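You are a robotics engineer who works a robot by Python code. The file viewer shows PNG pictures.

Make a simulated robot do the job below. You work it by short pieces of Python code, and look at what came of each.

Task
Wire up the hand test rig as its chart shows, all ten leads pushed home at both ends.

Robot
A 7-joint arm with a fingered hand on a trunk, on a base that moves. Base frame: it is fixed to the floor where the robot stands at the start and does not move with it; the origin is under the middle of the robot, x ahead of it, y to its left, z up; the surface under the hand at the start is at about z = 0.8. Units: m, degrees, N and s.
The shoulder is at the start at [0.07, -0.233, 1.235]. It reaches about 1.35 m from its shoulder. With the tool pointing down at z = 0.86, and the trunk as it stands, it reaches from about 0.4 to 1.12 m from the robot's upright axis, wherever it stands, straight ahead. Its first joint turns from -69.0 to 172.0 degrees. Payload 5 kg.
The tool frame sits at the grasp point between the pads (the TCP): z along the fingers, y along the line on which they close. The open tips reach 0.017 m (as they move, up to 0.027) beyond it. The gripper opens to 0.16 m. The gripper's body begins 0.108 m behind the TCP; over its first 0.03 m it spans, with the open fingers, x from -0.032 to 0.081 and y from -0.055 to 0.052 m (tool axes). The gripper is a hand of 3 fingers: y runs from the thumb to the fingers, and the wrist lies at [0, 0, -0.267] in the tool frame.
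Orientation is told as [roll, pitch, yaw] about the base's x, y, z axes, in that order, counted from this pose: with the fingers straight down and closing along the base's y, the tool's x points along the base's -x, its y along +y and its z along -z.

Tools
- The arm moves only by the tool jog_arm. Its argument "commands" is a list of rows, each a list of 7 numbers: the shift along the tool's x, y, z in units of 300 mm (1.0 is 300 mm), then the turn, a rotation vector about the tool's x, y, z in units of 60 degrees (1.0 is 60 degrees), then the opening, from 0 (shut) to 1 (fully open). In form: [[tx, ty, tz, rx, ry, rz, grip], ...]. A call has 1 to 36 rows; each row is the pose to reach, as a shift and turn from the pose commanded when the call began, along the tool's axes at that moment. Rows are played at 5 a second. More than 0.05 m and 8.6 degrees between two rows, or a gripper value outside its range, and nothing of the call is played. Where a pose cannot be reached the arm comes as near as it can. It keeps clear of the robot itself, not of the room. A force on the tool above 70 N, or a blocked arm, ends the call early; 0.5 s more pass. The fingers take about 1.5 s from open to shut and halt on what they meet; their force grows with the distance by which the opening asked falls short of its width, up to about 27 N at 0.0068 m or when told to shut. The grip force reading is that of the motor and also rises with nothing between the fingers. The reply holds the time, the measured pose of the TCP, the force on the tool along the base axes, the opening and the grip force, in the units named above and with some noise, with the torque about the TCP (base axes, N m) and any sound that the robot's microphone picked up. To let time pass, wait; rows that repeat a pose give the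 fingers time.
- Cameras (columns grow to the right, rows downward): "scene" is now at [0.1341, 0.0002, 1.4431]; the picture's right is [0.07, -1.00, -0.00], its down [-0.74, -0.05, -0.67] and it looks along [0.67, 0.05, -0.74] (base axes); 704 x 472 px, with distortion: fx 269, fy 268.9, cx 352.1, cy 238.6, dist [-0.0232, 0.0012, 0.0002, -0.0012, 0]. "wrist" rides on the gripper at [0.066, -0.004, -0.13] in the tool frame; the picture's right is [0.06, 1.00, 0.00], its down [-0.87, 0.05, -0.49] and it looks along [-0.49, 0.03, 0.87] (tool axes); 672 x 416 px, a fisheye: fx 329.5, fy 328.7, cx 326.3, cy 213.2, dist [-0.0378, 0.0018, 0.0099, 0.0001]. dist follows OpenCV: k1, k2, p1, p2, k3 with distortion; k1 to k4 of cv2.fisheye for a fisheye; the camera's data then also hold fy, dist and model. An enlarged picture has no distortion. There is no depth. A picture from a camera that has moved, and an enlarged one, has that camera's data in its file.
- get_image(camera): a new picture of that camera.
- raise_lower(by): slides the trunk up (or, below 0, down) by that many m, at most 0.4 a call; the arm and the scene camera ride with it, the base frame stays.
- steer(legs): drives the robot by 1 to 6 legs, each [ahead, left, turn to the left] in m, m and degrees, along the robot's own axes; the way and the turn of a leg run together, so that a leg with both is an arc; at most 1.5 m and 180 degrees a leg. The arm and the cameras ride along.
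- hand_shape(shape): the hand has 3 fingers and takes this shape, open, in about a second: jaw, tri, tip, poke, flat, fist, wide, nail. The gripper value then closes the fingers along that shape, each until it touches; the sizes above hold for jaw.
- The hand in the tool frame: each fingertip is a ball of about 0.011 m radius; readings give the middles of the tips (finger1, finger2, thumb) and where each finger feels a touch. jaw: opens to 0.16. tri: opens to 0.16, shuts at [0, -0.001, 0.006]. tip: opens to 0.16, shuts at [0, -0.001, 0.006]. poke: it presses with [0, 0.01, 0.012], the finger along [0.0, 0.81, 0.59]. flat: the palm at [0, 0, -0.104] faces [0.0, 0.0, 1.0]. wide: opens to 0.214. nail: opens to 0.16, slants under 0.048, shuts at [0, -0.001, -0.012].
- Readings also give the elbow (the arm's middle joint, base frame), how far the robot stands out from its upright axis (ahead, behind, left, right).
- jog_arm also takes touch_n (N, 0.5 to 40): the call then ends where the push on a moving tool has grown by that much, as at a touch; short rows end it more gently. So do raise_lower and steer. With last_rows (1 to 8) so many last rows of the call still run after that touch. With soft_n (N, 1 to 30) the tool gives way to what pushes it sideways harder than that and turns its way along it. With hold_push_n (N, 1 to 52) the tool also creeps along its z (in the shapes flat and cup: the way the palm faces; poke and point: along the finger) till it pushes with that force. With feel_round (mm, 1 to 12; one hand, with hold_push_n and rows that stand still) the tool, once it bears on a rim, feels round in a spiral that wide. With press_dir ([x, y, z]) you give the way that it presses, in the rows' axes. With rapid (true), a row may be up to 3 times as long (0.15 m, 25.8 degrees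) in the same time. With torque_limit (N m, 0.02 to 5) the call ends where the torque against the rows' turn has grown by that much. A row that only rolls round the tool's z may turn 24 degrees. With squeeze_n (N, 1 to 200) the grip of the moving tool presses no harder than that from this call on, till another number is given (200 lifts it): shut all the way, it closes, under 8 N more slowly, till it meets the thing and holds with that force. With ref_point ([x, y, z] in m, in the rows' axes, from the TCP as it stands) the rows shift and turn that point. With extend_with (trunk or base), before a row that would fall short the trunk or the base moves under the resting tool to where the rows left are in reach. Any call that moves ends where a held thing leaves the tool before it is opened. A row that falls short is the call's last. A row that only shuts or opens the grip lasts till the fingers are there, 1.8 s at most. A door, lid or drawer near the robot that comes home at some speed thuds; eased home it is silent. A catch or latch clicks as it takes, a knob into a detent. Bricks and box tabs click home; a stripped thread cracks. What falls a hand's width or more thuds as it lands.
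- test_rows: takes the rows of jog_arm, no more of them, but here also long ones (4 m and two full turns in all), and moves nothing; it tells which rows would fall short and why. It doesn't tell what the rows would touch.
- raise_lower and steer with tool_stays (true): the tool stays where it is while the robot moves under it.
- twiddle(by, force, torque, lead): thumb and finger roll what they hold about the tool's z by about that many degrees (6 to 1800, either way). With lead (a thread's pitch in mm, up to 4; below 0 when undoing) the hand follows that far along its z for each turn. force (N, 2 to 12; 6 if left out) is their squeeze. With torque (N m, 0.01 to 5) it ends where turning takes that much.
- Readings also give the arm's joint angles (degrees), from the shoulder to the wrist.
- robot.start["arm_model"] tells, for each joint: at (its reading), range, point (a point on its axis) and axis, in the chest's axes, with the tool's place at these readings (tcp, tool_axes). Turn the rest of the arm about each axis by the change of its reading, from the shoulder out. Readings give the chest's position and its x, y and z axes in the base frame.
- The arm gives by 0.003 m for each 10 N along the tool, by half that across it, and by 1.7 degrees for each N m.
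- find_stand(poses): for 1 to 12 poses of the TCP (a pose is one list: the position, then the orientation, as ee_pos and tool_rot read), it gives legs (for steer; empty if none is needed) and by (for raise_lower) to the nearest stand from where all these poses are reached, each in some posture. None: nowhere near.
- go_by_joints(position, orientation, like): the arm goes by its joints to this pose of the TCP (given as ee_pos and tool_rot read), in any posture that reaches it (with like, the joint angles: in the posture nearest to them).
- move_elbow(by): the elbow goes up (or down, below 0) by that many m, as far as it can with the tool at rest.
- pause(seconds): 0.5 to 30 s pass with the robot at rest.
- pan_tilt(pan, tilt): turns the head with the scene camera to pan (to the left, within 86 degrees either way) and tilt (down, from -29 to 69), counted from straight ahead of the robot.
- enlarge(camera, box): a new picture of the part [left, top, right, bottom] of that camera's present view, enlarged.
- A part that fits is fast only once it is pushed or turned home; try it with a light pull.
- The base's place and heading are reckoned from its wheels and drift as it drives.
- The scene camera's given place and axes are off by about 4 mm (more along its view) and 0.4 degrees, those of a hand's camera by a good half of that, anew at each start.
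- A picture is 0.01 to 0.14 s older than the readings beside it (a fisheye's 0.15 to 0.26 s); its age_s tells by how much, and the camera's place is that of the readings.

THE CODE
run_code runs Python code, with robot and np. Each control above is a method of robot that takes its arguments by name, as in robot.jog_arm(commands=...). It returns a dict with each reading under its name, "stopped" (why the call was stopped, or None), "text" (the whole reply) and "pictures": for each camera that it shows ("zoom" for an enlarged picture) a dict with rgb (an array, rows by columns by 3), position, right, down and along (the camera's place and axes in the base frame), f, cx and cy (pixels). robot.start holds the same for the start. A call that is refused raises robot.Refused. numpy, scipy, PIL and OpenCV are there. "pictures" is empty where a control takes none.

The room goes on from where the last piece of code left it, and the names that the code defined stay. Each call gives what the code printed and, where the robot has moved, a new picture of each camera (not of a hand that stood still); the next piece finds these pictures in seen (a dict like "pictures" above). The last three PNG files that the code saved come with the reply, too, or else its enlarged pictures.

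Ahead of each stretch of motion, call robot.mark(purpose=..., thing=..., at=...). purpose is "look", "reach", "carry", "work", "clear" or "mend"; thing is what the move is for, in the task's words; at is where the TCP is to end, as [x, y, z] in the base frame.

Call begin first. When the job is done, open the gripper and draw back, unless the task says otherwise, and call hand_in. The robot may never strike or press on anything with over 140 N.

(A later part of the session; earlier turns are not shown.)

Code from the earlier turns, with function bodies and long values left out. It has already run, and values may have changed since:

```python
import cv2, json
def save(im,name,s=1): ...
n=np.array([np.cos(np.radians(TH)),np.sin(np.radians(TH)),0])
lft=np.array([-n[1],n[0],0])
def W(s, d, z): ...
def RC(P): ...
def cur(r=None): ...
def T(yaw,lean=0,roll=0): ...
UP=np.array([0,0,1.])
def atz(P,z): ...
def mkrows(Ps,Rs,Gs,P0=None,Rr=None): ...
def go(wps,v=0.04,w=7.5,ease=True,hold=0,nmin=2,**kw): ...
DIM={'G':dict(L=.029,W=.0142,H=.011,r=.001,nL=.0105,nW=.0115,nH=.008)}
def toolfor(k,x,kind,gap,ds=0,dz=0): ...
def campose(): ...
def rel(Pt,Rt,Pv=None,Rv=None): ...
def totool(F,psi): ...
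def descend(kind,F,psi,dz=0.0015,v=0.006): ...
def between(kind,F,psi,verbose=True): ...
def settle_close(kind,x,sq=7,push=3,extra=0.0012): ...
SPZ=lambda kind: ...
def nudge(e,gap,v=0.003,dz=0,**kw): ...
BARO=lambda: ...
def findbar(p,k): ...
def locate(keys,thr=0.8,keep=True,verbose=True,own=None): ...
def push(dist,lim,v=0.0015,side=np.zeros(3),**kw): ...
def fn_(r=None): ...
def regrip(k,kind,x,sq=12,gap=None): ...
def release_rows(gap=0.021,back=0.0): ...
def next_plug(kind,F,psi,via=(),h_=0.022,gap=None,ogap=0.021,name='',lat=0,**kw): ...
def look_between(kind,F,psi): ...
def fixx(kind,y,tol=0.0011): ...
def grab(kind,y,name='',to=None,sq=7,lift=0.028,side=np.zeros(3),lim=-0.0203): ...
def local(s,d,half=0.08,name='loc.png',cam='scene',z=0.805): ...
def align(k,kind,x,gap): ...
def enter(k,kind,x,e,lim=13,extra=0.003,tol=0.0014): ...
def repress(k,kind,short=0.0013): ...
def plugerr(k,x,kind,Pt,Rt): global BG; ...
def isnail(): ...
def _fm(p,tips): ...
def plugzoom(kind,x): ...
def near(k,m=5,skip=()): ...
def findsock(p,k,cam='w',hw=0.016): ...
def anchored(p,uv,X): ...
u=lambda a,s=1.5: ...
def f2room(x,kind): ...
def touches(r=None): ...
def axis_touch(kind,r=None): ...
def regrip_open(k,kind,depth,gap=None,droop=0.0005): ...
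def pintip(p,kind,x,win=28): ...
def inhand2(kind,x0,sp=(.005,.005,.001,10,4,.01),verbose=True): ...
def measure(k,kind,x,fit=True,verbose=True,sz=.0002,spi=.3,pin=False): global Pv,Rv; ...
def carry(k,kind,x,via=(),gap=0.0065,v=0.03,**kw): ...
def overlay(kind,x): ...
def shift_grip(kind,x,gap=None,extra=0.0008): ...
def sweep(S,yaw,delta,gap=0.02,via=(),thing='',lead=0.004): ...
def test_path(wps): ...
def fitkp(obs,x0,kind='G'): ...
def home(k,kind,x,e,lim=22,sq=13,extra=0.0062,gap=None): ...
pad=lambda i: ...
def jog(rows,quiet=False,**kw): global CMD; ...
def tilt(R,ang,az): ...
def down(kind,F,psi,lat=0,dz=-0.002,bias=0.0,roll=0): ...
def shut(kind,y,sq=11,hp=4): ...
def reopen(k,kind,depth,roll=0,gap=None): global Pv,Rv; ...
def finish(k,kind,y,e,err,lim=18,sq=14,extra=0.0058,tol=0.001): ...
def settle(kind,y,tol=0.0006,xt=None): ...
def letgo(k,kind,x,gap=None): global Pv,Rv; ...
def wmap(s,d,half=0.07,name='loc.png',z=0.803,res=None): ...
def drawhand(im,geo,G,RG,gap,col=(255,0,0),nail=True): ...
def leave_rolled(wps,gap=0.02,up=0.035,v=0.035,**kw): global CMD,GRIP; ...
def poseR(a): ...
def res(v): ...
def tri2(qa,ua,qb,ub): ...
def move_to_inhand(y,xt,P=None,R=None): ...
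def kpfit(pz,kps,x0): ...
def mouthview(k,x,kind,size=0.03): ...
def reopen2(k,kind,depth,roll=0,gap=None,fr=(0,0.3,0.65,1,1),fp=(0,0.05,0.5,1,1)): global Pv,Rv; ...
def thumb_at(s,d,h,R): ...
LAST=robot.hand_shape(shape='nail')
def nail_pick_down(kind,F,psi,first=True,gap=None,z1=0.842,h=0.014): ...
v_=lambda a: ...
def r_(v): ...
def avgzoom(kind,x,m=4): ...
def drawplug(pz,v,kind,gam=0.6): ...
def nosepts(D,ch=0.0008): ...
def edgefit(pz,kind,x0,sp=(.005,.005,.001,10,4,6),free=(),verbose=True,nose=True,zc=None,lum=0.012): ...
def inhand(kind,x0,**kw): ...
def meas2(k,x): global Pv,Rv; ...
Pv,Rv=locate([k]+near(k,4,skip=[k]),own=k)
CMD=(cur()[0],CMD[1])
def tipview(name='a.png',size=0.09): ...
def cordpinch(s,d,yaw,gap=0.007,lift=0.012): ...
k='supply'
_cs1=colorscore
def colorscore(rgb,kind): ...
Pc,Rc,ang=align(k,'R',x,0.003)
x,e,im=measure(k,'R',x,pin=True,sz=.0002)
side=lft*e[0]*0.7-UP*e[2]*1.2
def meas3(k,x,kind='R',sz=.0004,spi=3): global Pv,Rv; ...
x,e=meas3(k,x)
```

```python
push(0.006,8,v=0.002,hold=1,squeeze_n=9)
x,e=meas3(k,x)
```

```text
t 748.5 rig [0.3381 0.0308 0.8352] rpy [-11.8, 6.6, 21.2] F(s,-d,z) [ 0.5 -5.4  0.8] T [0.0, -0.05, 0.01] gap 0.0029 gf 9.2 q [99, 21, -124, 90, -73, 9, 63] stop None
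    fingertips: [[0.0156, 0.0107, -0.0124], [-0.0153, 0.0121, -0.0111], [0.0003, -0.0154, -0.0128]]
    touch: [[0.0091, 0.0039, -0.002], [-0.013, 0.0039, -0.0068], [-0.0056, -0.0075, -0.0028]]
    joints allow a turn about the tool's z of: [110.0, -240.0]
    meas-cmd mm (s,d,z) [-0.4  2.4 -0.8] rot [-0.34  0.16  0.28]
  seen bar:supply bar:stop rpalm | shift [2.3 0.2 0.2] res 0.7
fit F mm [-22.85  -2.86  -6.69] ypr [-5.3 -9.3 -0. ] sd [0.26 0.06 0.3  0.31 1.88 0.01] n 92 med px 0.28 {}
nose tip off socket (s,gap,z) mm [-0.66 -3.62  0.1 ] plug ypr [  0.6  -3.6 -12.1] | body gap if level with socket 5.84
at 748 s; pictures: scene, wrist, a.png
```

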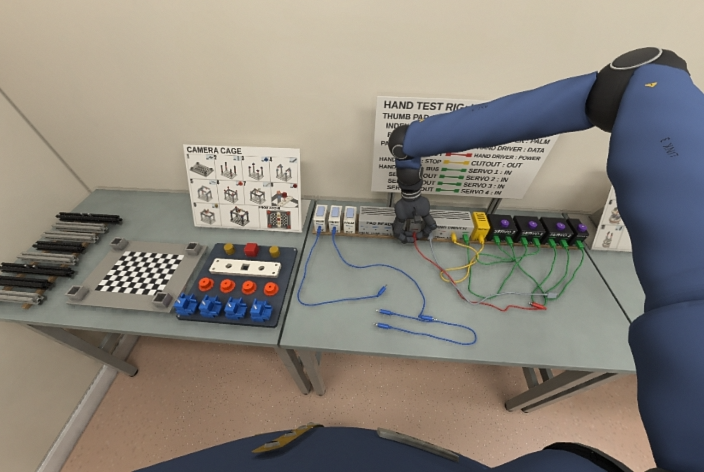

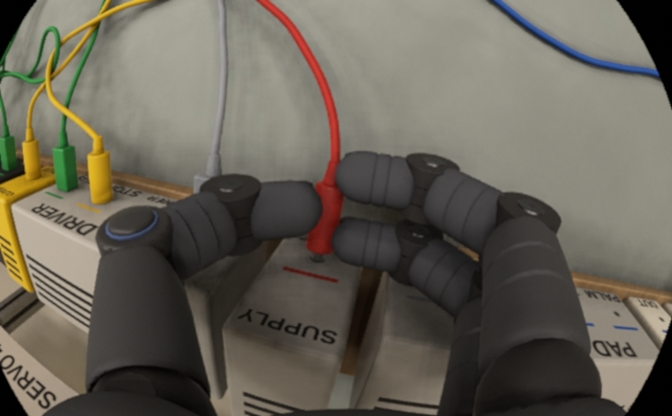

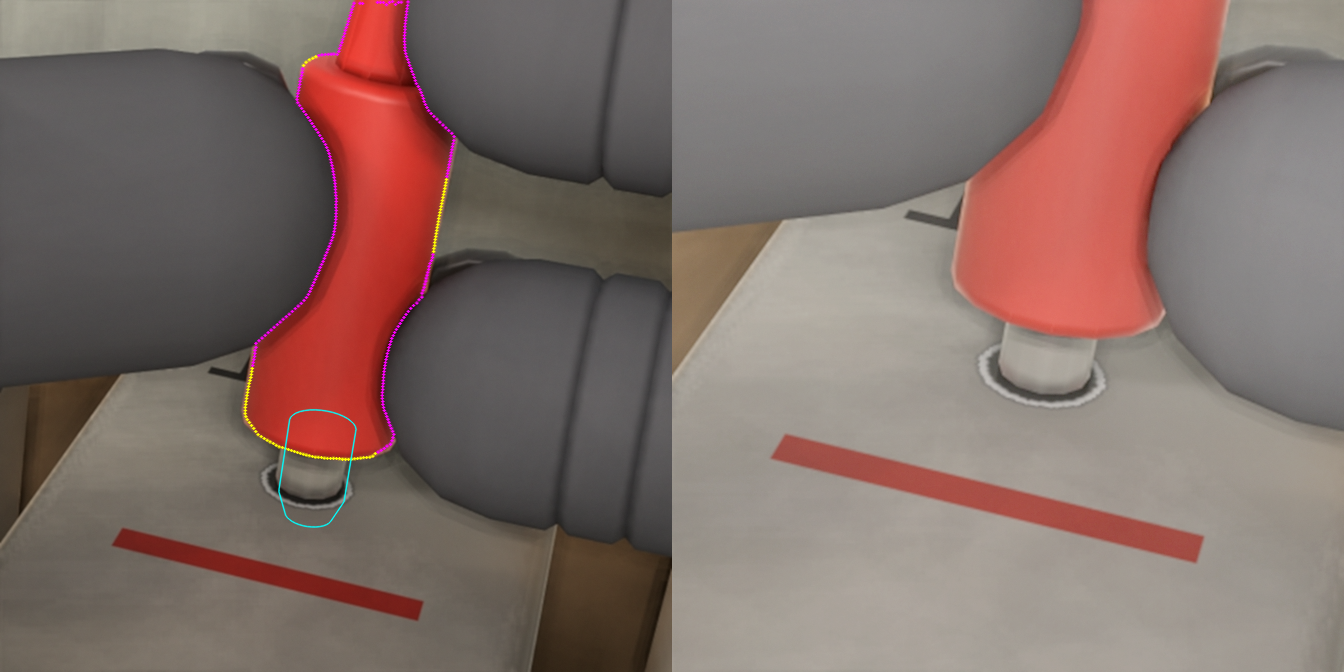

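```python
robot.mark(purpose='mend',thing='red plug, new grip on the table',at=list(W(.325,.10,.799)))
P,R=CMD
go([(P-n*0.012,R,None,0.008),(W(.332,.075,.832),T(22,4,-6),None,0.025),(W(.325,.098,.815),T(24,1,0),None,0.025)],ease=False,hold=1,squeeze_n=7)
y,im=inhand('R',x,sp=[.004,.004,.0004,4,3,.01]);im2,geo=wmap(.325,.10,.08)
save(np.hstack([cv2.resize(im,(700,700)),cv2.resize(im2,(700,700))]),'a.png')
```

```text
t 749.8 rig [0.325  0.0977 0.815 ] rpy [-0.1, -1.0, 24.3] F(s,-d,z) [-0.1 -0.3 -0.8] T [-0.03, 0.05, 0.03] gap 0.0017 gf 6.9 q [98, 32, -121, 107, -62, -2, 67] stop None
    fingertips: [[0.0147, 0.0084, -0.0128], [-0.0147, 0.0136, -0.0113], [0.0007, -0.0144, -0.0128]]
    touch: [[0.0095, 0.001, -0.0028], [-0.0121, 0.0049, -0.0052], [-0.0072, -0.0057, -0.0021]]
    joints allow a turn about the tool's z of: [110.0, -240.0]
    meas-cmd mm (s,d,z) [ 0.  -0.3  0. ] rot [-0.09 -0.04  0.3 ]
fit F mm [-23.46  -1.8   -6.58] ypr [ -5.5 -12.2  -0. ] sd [0.25 0.06 0.33 0.36 1.73 0.01] n 81 med px 0.34 {}
at 750 s; pictures: scene, wrist, a.png
```

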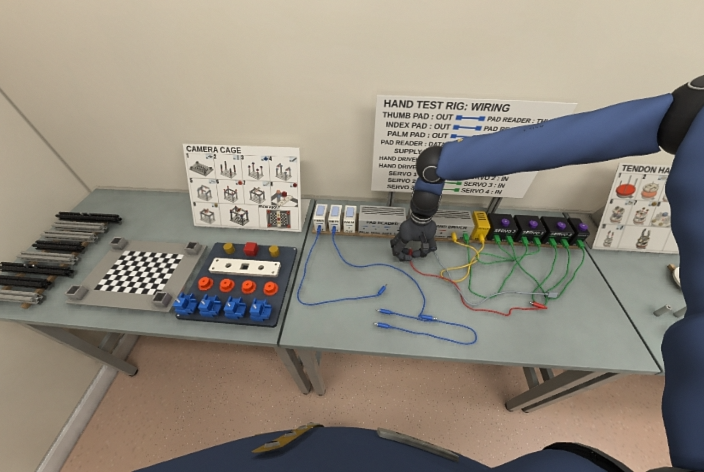

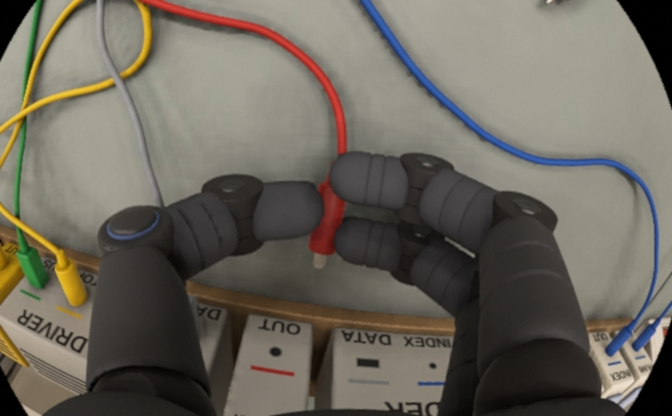

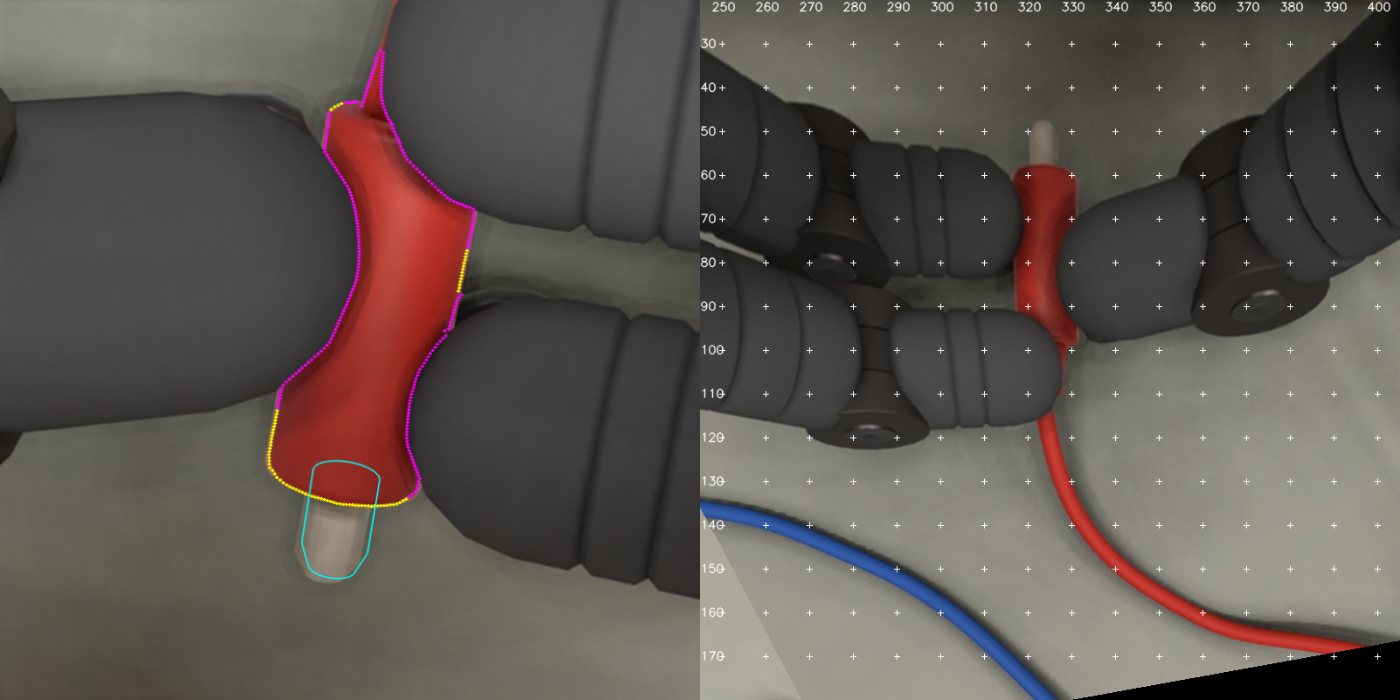

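```python
P=CMD[0];R=T(24.3)
go([(atz(P,.8035),R,None,0.006)],ease=False,touch_n=2,quiet=True);print(RC(cur()[0]),LAST['stopped'])
P=CMD[0]
jog(mkrows([P,P],[R,R],[0.0145/.16]*2),quiet=True)
go([(atz(P-n*0.002,.7965),R,None,0.004)],ease=False,touch_n=2)
y,im=inhand('R',np.array([-.026,-.002,-.008,-5,0,0]),sp=[.006,.005,.0003,12,1,.01]);save(im,'a.png')
```

```text
[0.323  0.0978 0.8046] stopped in row 2: the force on the tool changed by as much as was asked; the commanded pose now lies on the row's line, as far along as the tool got
t 753.9 rig [0.3251 0.1014 0.7989] rpy [0.3, -0.1, 24.3] F(s,-d,z) [ 0.1 -0.7  2. ] T [0.03, -0.01, -0.04] gap 0.0149 gf 0.0 q [97, 32, -121, 106, -62, -2, 66] stop stopped in row 3: the force on the tool changed by as much as was asked; the commanded pose now lies on the row's line, as far along as the tool got
    fingertips: [[0.0149, 0.0181, -0.0116], [-0.0151, 0.0174, -0.0105], [0.0003, -0.0202, -0.0126]]
    touch: [-, [-0.0172, 0.0141, -0.0057], [0.0005, -0.0156, -0.0055]]
    joints allow a turn about the tool's z of: [110.0, -240.0]
    stopped in row 3: the force on the tool changed by as much as was asked; the commanded pose now lies on the row's line, as far along as the tool got
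    meas-cmd mm (s,d,z) [0.1 1.9 0.5] rot [0.31 0.03 0.  ]
fit F mm [-30.66   7.28  -7.77] ypr [22.   0.1 -0. ] sd [0.24 0.05 0.26 0.21 0.79 0.01] n 162 med px 0.56 {}
at 754 s; pictures: scene, wrist, a.png
```

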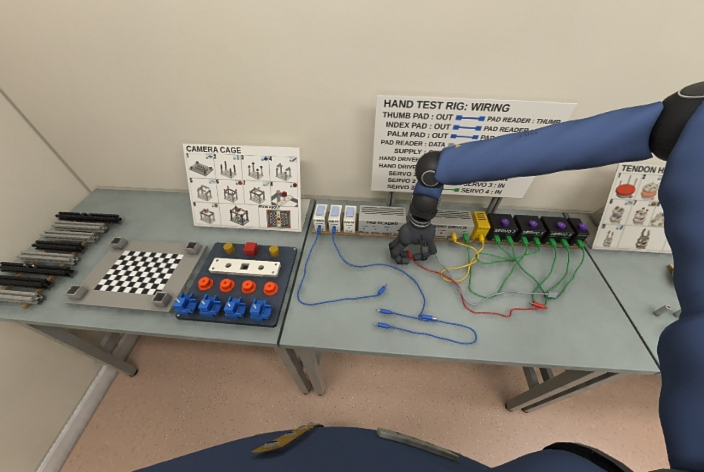

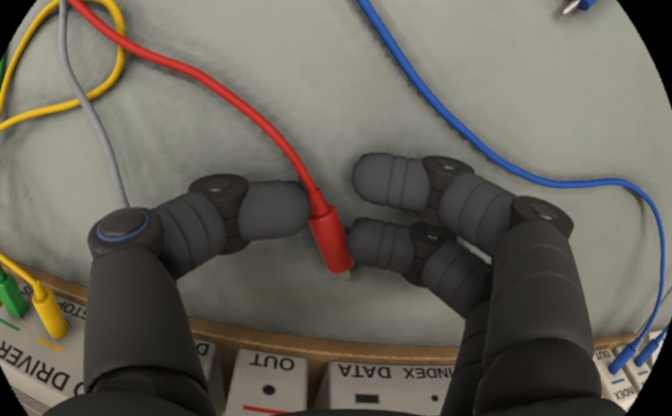

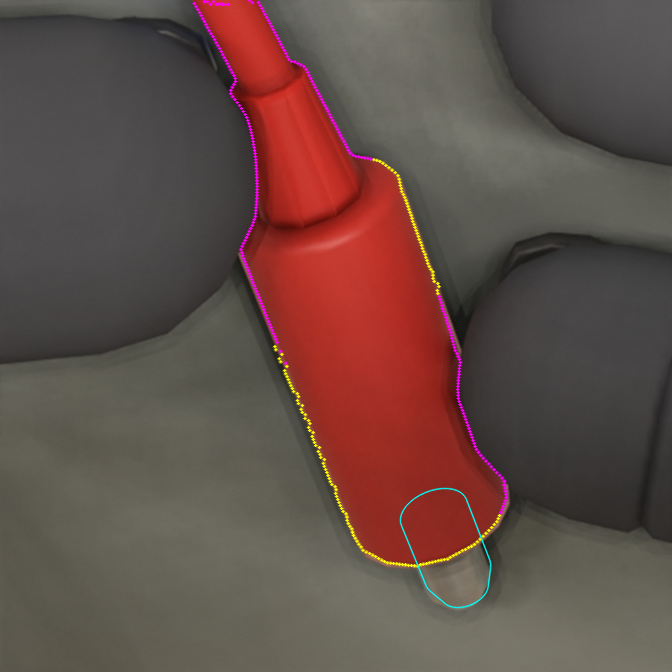

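```python
xt=np.array([-.0252,-.001,y[2],-4.5,y[4],0])
Pn,Rn=move_to_inhand(y,xt);Rn=T(24.3+26.5);Pn=atz(Pn,CMD[0][2]+0.002);print(RC(Pn))
go([(Pn,Rn,0.0155,0.012)],w=6,ease=False,hold=1)
y,im=inhand('R',np.array([-.027,.002,-.0068,5,0,0]),sp=[.008,.008,.0005,15,1,.01]);save(im,'a.png')
```

```text
[0.3271 0.0915 0.8004]
t 755.2 rig [0.3277 0.0939 0.7995] rpy [0.2, 0.1, 50.8] F(s,-d,z) [-0.7 -0.1 -0.6] T [-0.03, -0.03, -0.05] gap 0.0148 gf 0.1 q [99, 31, -124, 105, -60, 0, 39] stop None
    fingertips: [[0.0149, 0.0181, -0.0116], [-0.0151, 0.0174, -0.0105], [0.0003, -0.0202, -0.0126]]
    joints allow a turn about the tool's z of: [140.0, -220.0]
    meas-cmd mm (s,d,z) [ 0.6  2.4 -0.9] rot [ 0.05  0.22 -0.  ]
fit F mm [-29.69   6.05  -6.2 ] ypr [20.2 -0.  -0. ] sd [0.28 0.04 0.31 0.18 0.72 0.01] n 167 med px 0.35 {}
at 755 s; pictures: scene, wrist, a.png
```

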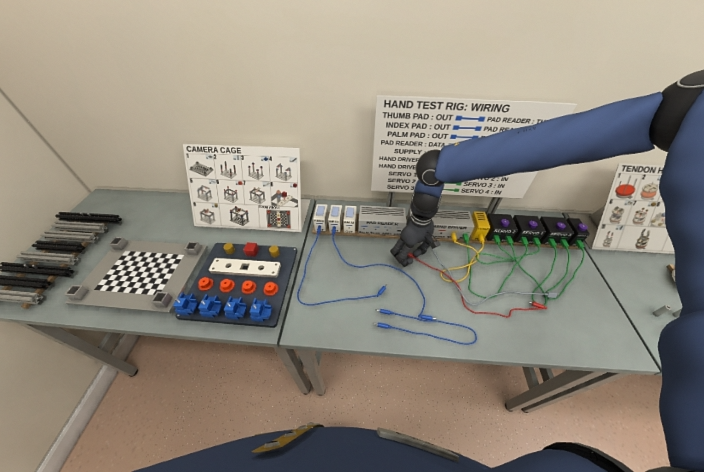

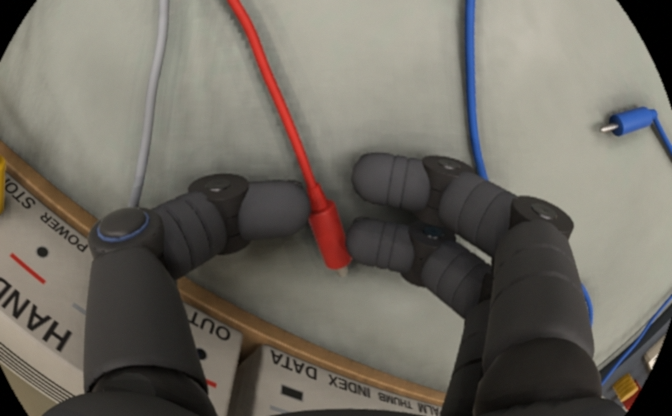

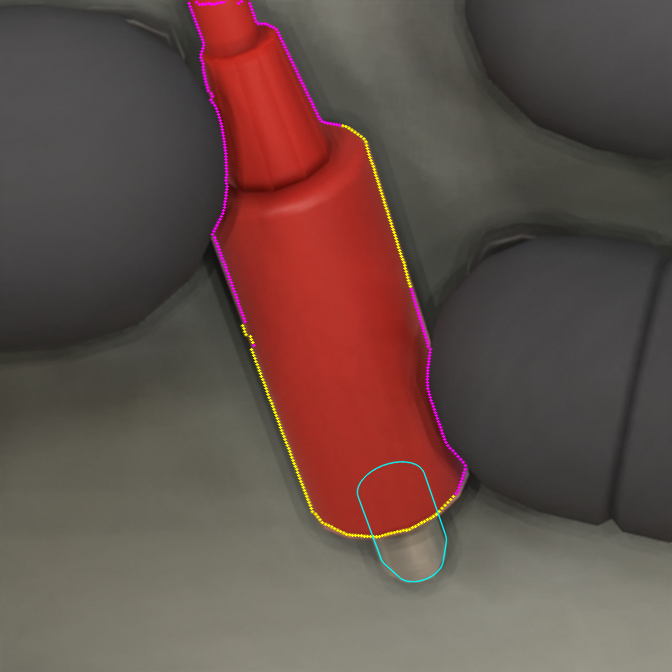

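```python
xt=np.array([-.0255,-.001,y[2],-4.5,y[4],0])
Pn,Rn=move_to_inhand(y,xt);Rn=T(50.8+24.7);Pn=atz(Pn,CMD[0][2]);print(RC(Pn))
go([(Pn,Rn,0.0155,0.012)],w=6,ease=False,hold=1,touch_n=4)
y,im=inhand('R',np.array([-.027,.002,-.0064,5,0,0]),sp=[.008,.008,.0005,15,1,.01]);save(im,'a.png')
```

```text
[0.3268 0.0844 0.8004]
t 756.8 rig [0.3272 0.0845 0.8007] rpy [0.1, 0.2, 75.8] F(s,-d,z) [ 0.5 -0.1  0.1] T [-0.01, -0.02, 0.01] gap 0.0148 gf 0.0 q [101, 29, -127, 105, -57, 2, 15] stop None
    fingertips: [[0.0149, 0.0181, -0.0116], [-0.0151, 0.0174, -0.0105], [0.0003, -0.0202, -0.0126]]
    joints allow a turn about the tool's z of: [160.0, -190.0]
    meas-cmd mm (s,d,z) [0.3 0.1 0.3] rot [-0.17  0.15  0.3 ]
fit F mm [-21.02   0.32  -5.96] ypr [2.7 0.3 0. ] sd [0.15 0.04 0.2  0.11 0.62 0.01] n 215 med px 0.41 {}
at 757 s; pictures: scene, wrist, a.png
```

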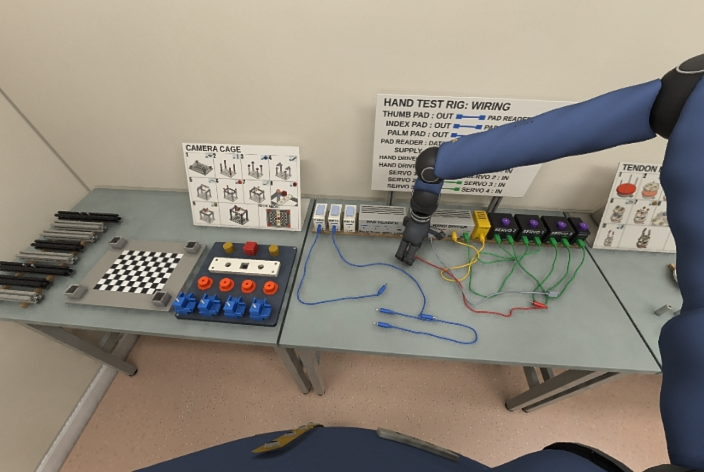

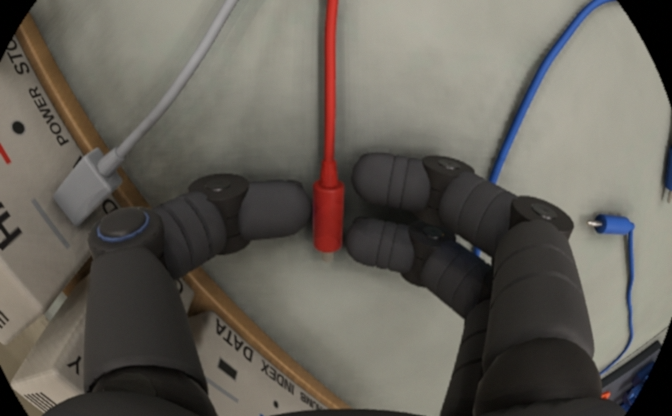

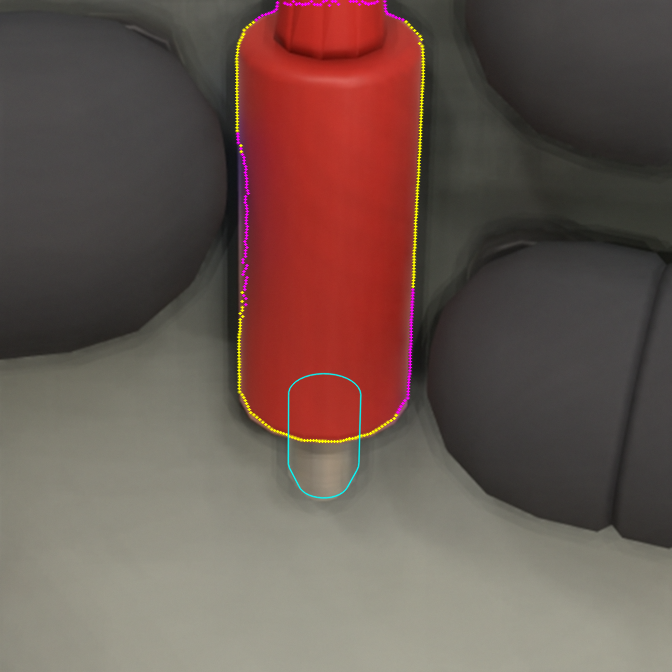

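```python
R=CMD[1];Pn=CMD[0]+R@np.array([0.0051,0.0005,0])
go([(Pn,R,None,0.006),(Pn-UP*0.004,R,None,0.004)],ease=False,touch_n=2,quiet=True);print(RC(cur()[0]))
y,im=inhand('R',np.array([-.0255,0,-.008,2,0,0]),sp=[.008,.008,.0003,15,1,.01]);save(im,'a.png')
```

```text
[0.3316 0.0901 0.7982]
fit F mm [-26.12  -1.12  -7.31] ypr [1.4 0.2 0. ] sd [0.2  0.03 0.21 0.13 0.74 0.01] n 233 med px 0.56 {}
at 758 s; pictures: scene, wrist, a.png
```

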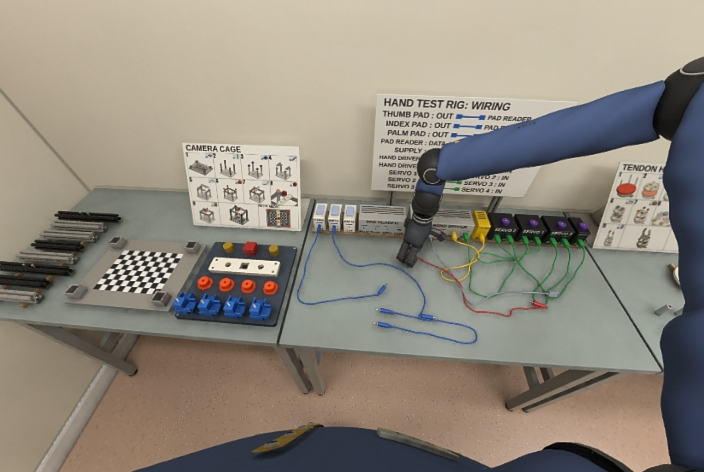

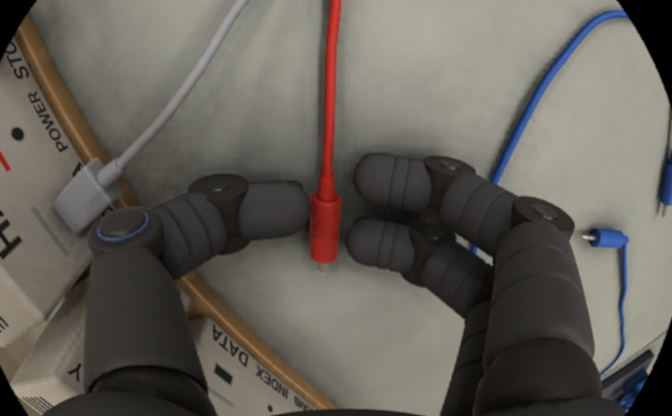

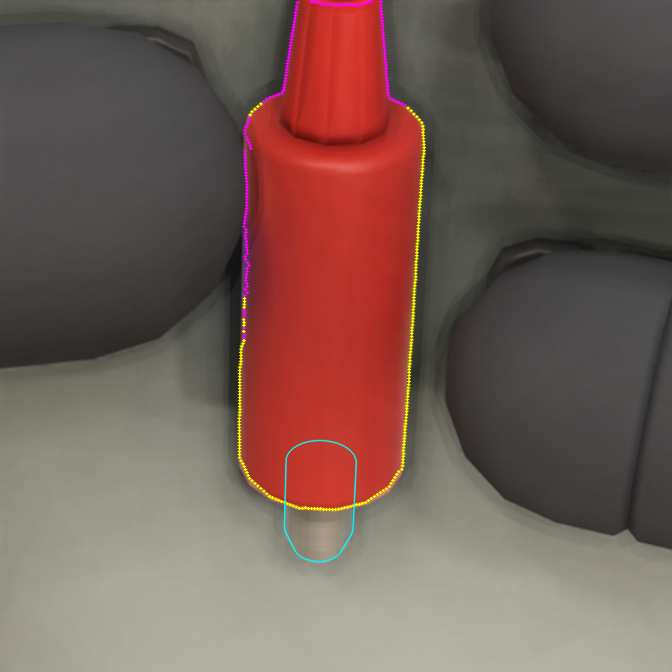

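```python
y,im=shut('R',np.r_[-.0254,y[1:]],sq=10,hp=4)
go([(CMD[0]+UP*0.007,CMD[1],None,0.005)],ease=False,hold=1)
x,im2=inhand2('R',np.r_[y[:2],-.008,y[3:]],sp=(.005,.005,.0002,10,4,.01))
save(np.hstack([cv2.resize(im,(672,672)),cv2.resize(im2,(672,672))]),'a.png')
```

```text
t 759.5 rig [0.3322 0.0883 0.7986] rpy [0.1, 0.1, 75.8] F(s,-d,z) [-0.1 -0.4  4.6] T [0.04, 0.02, -0.05] gap 0.0052 gf 10.0 q [101, 30, -127, 105, -57, 1, 15] stop None
    mean force: [-0.33, -0.24, 4.03]
    fingertips: [[0.0155, 0.0123, -0.0123], [-0.0153, 0.0132, -0.0115], [0.0, -0.0148, -0.0142]]
    touch: [[0.013, 0.0052, -0.0088], [-0.0151, 0.0064, -0.0079], [-0.0013, -0.0057, -0.011]]
    joints allow a turn about the tool's z of: [160.0, -190.0]
    meas-cmd mm (s,d,z) [0. 0. 0.] rot [0. 0. 0.]
fit F mm [-26.25  -2.11  -7.69] ypr [-5.4  0.6  0. ] sd [0.39 0.05 0.48 0.23 0.95 0.01] n 111 med px 0.42 {}
t 760.4 rig [0.3314 0.0881 0.8033] rpy [0.1, 0.2, 75.8] F(s,-d,z) [-0.4  1.2  0.2] T [-0.01, 0.0, 0.0] gap 0.0048 gf 10.1 q [101, 30, -127, 105, -58, 1, 15] stop None
    fingertips: [[0.0155, 0.0123, -0.0123], [-0.0153, 0.0132, -0.0115], [0.0, -0.0148, -0.0142]]
    touch: [[0.012, 0.0042, -0.0083], [-0.0138, 0.0049, -0.0092], [-0.0014, -0.0062, -0.0102]]
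    joints allow a turn about the tool's z of: [160.0, -190.0]
    meas-cmd mm (s,d,z) [-0.8 -0.2 -2.3] rot [-0.1   0.02 -0.  ]
pin [302. 516.] pred [307. 511.] q 1.60
fit F mm [-25.54  -2.22  -7.91] ypr [-5.6  0.7  0. ] sd [0.16 0.05 0.2  0.17 0.55 0.01] n 104 med px 1.03 {}
at 760 s; pictures: scene, wrist, a.png
```

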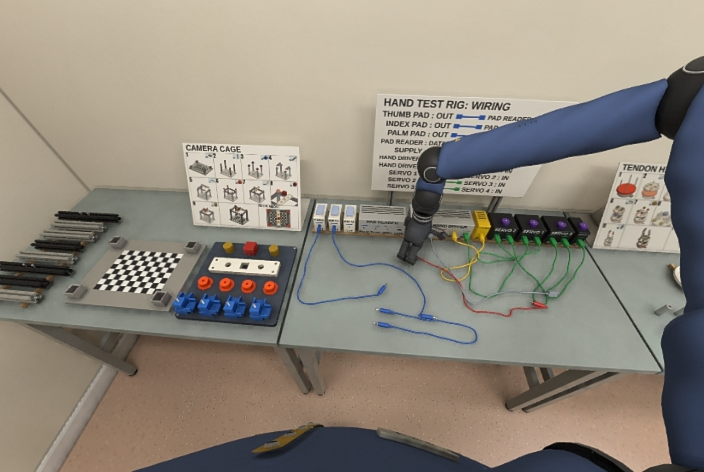

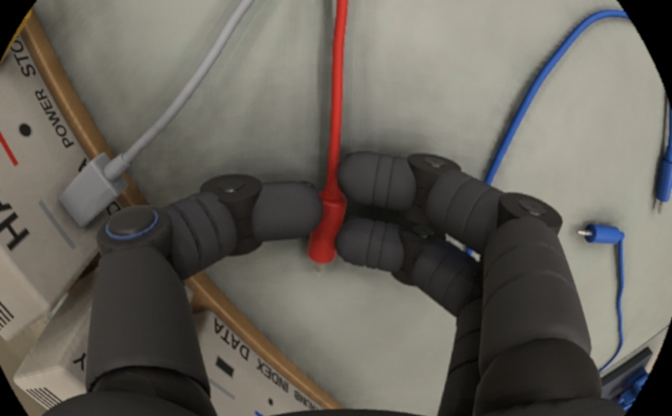

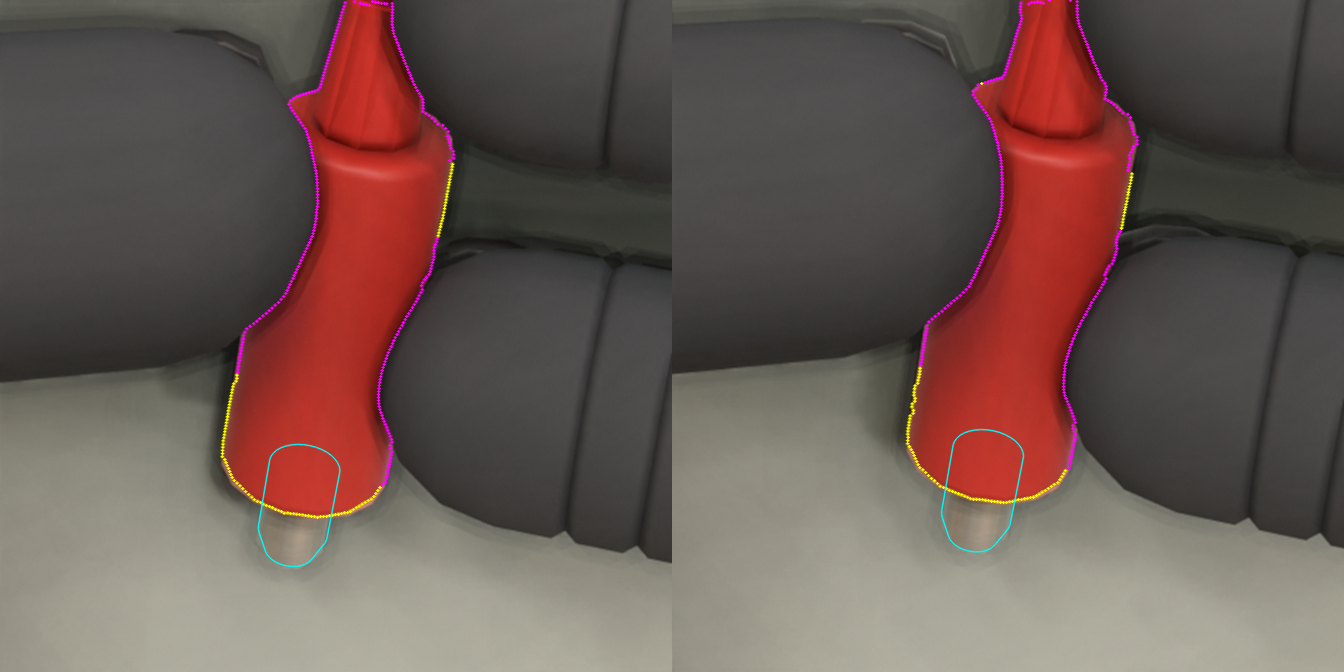

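```python
xr=np.r_[x[:4],-1,12];Pt,Rt=toolfor(k,xr,'R',0.0035);Pc,Rc=rel(Pt,Rt);Pc=Pc-lft*-0.001
robot.mark(purpose='carry',thing='red plug to the supply socket',at=list(Pt))
go([(W(.333,.088,.826),T(58,0,-5),None,0.03),(Pc-n*0.022+UP*0.003,Rc,None,0.03),(Pc,Rc,None,0.012)],ease=False,hold=1)
x,e,im=measure(k,'R',x,pin=True,sz=.0002);save(np.hstack([im,mouthview(k,x,'R',0.035)[:,672:]]),'a.png')
```

```text
t 763.1 rig [0.3407 0.042  0.8327] rpy [-11.7, 2.3, 22.7] F(s,-d,z) [ 0.5 -0.1  1. ] T [0.02, 0.0, 0.04] gap 0.0047 gf 9.8 q [100, 24, -122, 96, -73, 3, 66] stop None
    fingertips: [[0.0155, 0.0123, -0.0123], [-0.0153, 0.0132, -0.0115], [0.0, -0.0148, -0.0142]]
    touch: [[0.0132, 0.0041, -0.0077], [-0.0136, 0.0062, -0.0086], [-0.0011, -0.0061, -0.0093]]
    joints allow a turn about the tool's z of: [110.0, -240.0]
    meas-cmd mm (s,d,z) [-1.5  2.4 -0.4] rot [0.03 0.13 0.09]
  seen supply bar:supply rpalm palm | shift [ 1.7 -1.1  1. ] res 1.2
pin [305. 528.] pred [310. 528.] q 2.92
fit F mm [-25.73  -2.09  -7.83] ypr [-4.9 -0.7  0. ] sd [0.17 0.04 0.2  0.15 0.55 0.01] n 122 med px 0.77 {}
nose tip off socket (s,gap,z) mm [0.02 3.94 0.86] plug ypr [  0.6   0.6 -11.9] | body gap if level with socket 12.46
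at 763 s; pictures: scene, wrist, a.png
```

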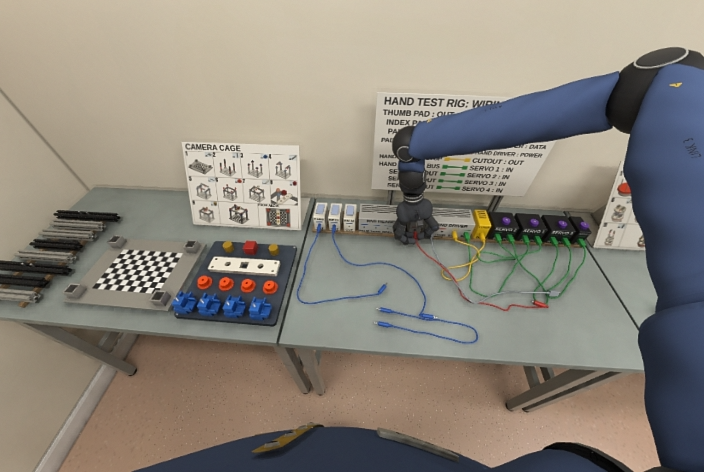

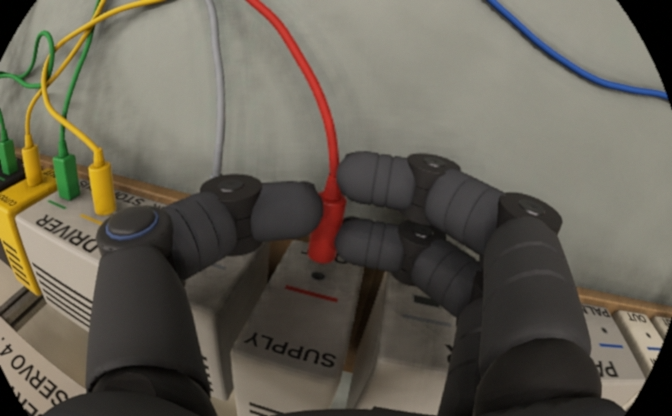

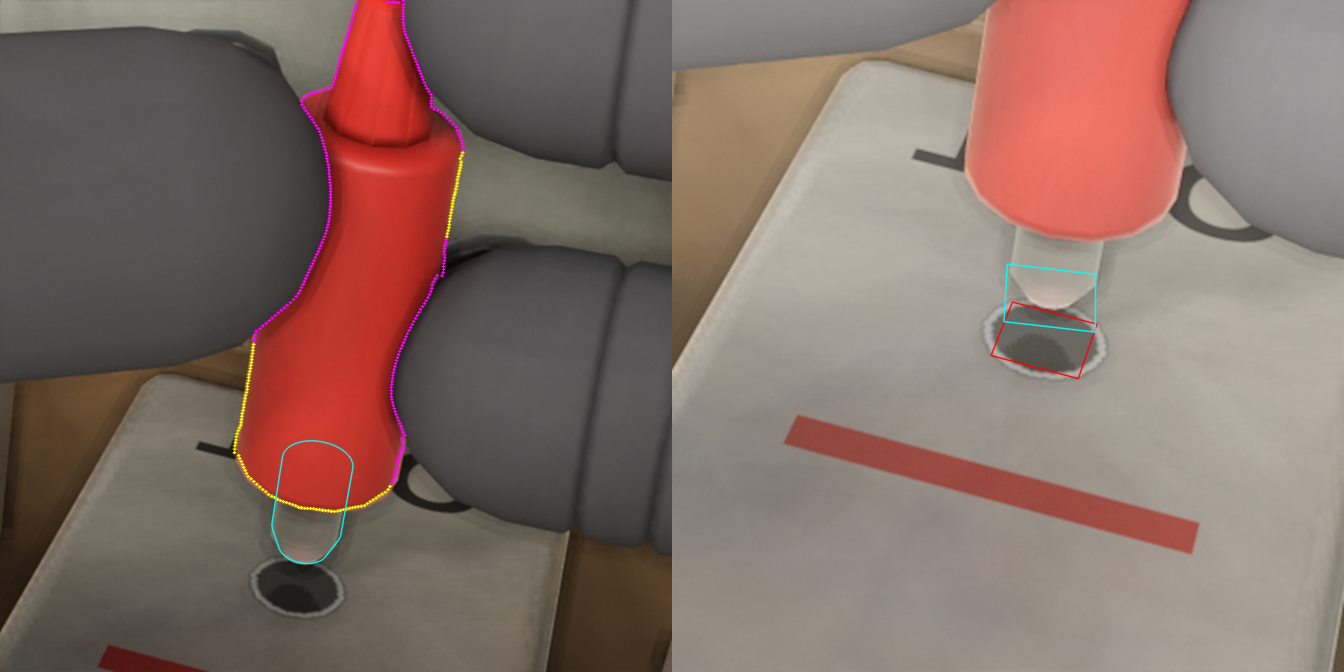

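```python
robot.mark(purpose='work',thing='red plug into the supply socket, to take it anew there',at=list(CMD[0]+n*0.011))
side=-UP*0.0006
go([(CMD[0]+side+n*0.002,CMD[1],None,0.003),(CMD[0]+side+n*(e[1]+0.0045),CMD[1],None,0.002)],ease=False,touch_n=4.5)
x,e=meas3(k,x)
```

```text
t 764.5 rig [0.3415 0.0342 0.8297] rpy [-11.7, 2.2, 22.7] F(s,-d,z) [ 0.3 -0.2  0.9] T [0.03, -0.02, 0.0] gap 0.0046 gf 10.3 q [100, 23, -122, 95, -73, 3, 65] stop stopped in row 4: the force on the tool changed by as much as was asked; the commanded pose now lies on the row's line, as far along as the tool got
    fingertips: [[0.0145, 0.0115, -0.0128], [-0.0154, 0.0133, -0.0111], [-0.0001, -0.0135, -0.0139]]
    touch: [[0.0112, 0.0038, -0.0027], [-0.0153, 0.0049, -0.01], [-0.0016, -0.005, -0.0086]]
    joints allow a turn about the tool's z of: [110.0, -240.0]
    stopped in row 4: the force on the tool changed by as much as was asked; the commanded pose now lies on the row's line, as far along as the tool got
    meas-cmd mm (s,d,z) [-0.7 -0.  -2.8] rot [0.07 0.04 0.09]
  seen bar:supply bar:stop rpalm | shift [ 1.4 -1.5  0.1] res 0.7
fit F mm [-26.73  -1.88  -7.68] ypr [-3.9 -2.3  0. ] sd [0.38 0.06 0.39 0.33 2.03 0.01] n 107 med px 0.61 {}
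nose tip off socket (s,gap,z) mm [-0.37 -3.2  -1.26] plug ypr [  2.1  -1.  -11.8] | body gap if level with socket 7.02
at 764 s; pictures: scene, wrist, a.png
```

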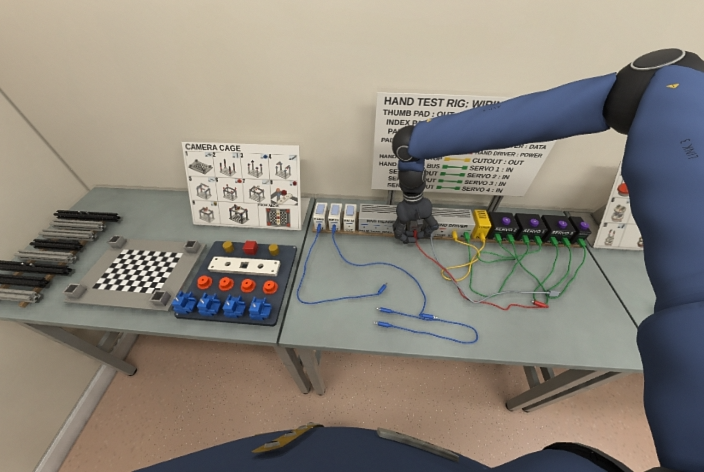

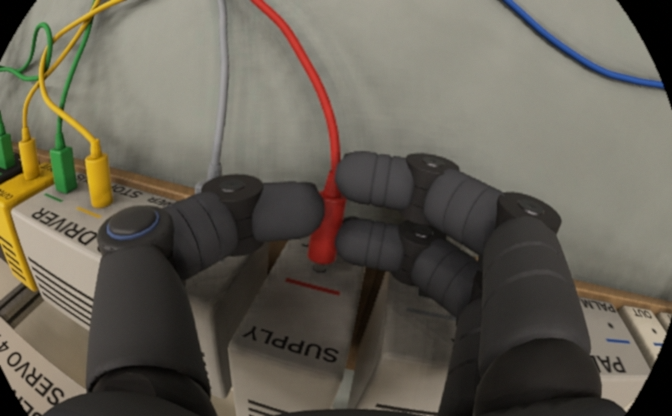

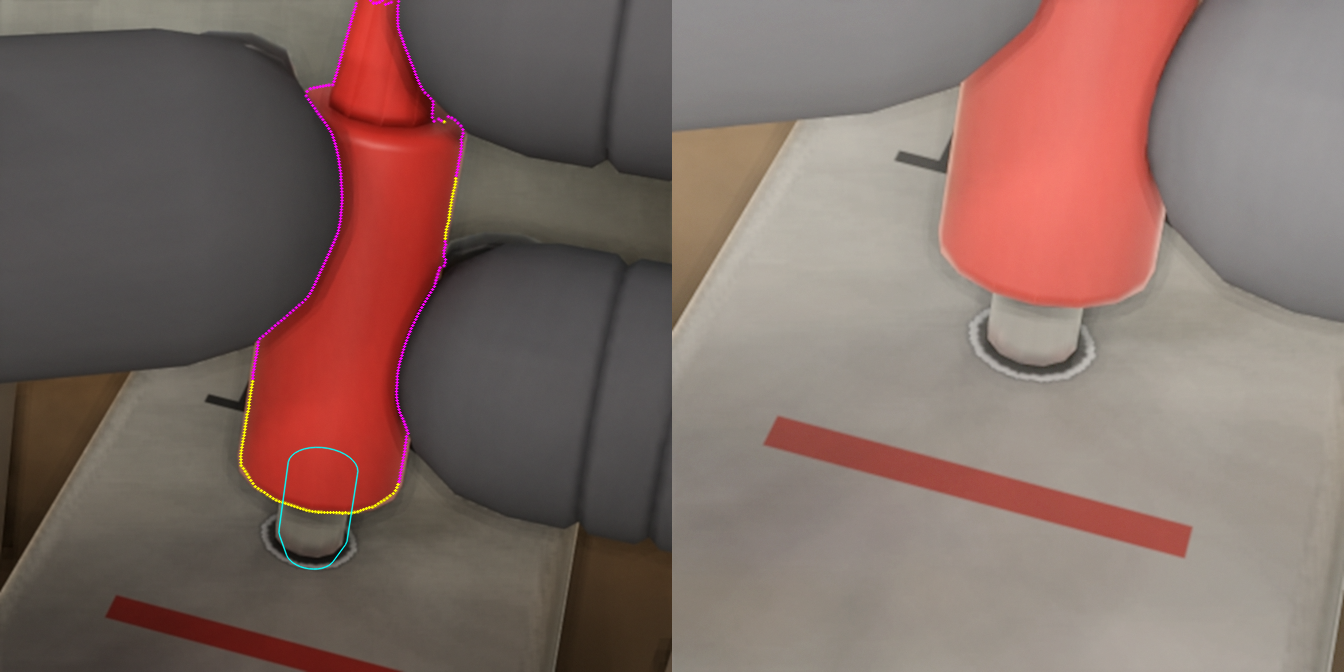

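```python
P1=CMD[0]+UP*0.0016
jog(mkrows([P1]*2,[CMD[1]]*2,[0]*2),squeeze_n=17)
x,e=meas3(k,x)
```

```text
t 765.3 rig [0.3411 0.0347 0.8323] rpy [-11.7, 2.2, 22.7] F(s,-d,z) [ 0.5 -0.6 -0.9] T [-0.02, 0.01, 0.02] gap 0.002 gf 17.2 q [100, 23, -122, 95, -73, 3, 65] stop None
    fingertips: [[0.0145, 0.0115, -0.0128], [-0.0154, 0.0133, -0.0111], [-0.0004, -0.0141, -0.0133]]
    touch: [[0.0127, 0.0042, -0.0026], [-0.0156, 0.0047, -0.0092], [-0.0031, -0.0053, -0.0067]]
    joints allow a turn about the tool's z of: [110.0, -240.0]
    meas-cmd mm (s,d,z) [-1.1  0.5 -1.8] rot [0.07 0.04 0.09]
  seen bar:supply bar:stop rpalm | shift [ 1.9 -1.2  0.1] res 0.7
fit F mm [-26.37  -1.67  -7.55] ypr [-3.5 -3.4  0. ] sd [0.38 0.05 0.39 0.32 2.07 0.01] n 103 med px 0.53 {}
nose tip off socket (s,gap,z) mm [-0.5  -2.62 -0.03] plug ypr [  2.7  -1.8 -11.7] | body gap if level with socket 6.78
at 765 s; pictures: scene, wrist, a.png
```

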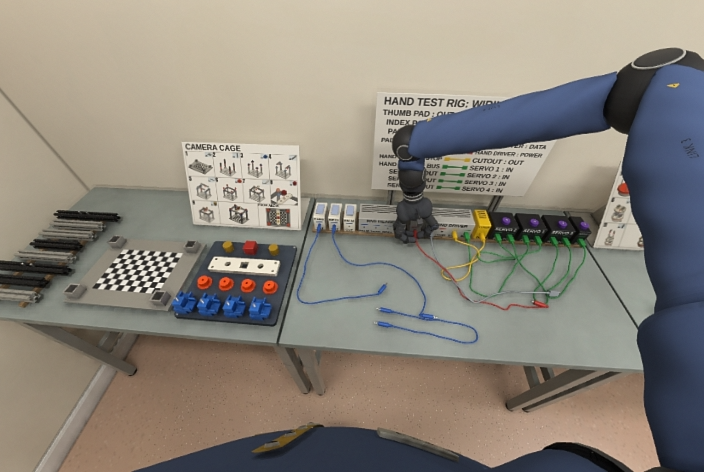

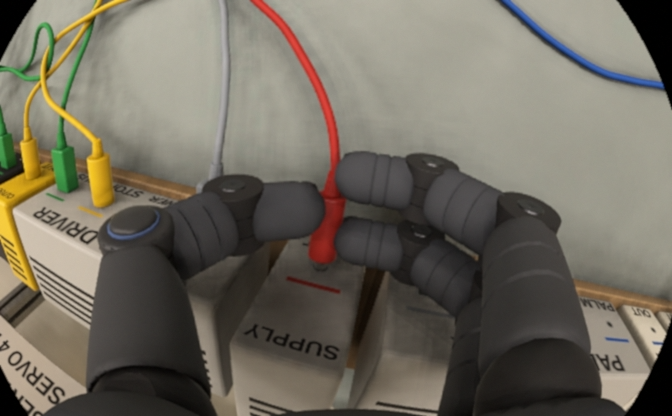

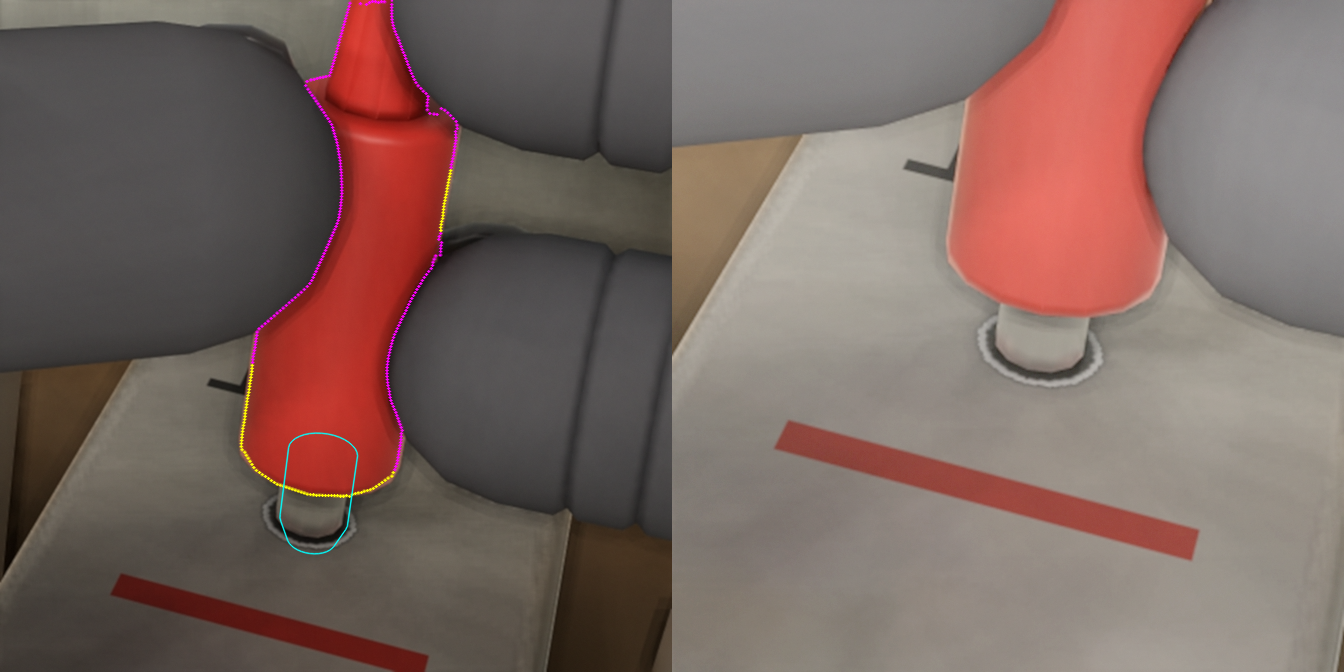

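```python
side=lft*0.0009+UP*0.0005
go([(CMD[0]+side+n*0.002,CMD[1],None,0.003),(CMD[0]+side+n*0.0105,CMD[1],None,0.003)],ease=False,touch_n=16,hold=1)
x,e=meas3(k,x)
```

```text
t 766.5 rig [0.3417 0.0274 0.8327] rpy [-11.7, 2.3, 22.7] F(s,-d,z) [  1.5 -13.9   1.7] T [0.11, -0.09, 0.01] gap 0.0021 gf 16.6 q [100, 23, -122, 94, -73, 4, 64] stop None
    fingertips: [[0.0161, 0.0114, -0.0102], [-0.0152, 0.0119, -0.0123], [-0.0004, -0.0141, -0.0133]]
    touch: [[0.0122, 0.0044, -0.003], [-0.0146, 0.0045, -0.0085], [-0.0042, -0.0066, -0.0054]]
    joints allow a turn about the tool's z of: [110.0, -240.0]
    meas-cmd mm (s,d,z) [ 0.4  3.7 -1.9] rot [0.03 0.13 0.09]
  seen bar:supply bar:stop rpalm | shift [ 2.1  1.2 -0.6] res 0.6
fit F mm [-22.49  -1.34  -7.32] ypr [-3.  -4.4  0. ] sd [0.36 0.06 0.37 0.32 2.2  0.01] n 89 med px 0.43 {}
nose tip off socket (s,gap,z) mm [-0.85 -4.61  1.09] plug ypr [  3.4  -2.5 -11.8] | body gap if level with socket 4.10
at 767 s; pictures: scene, wrist, a.png
```

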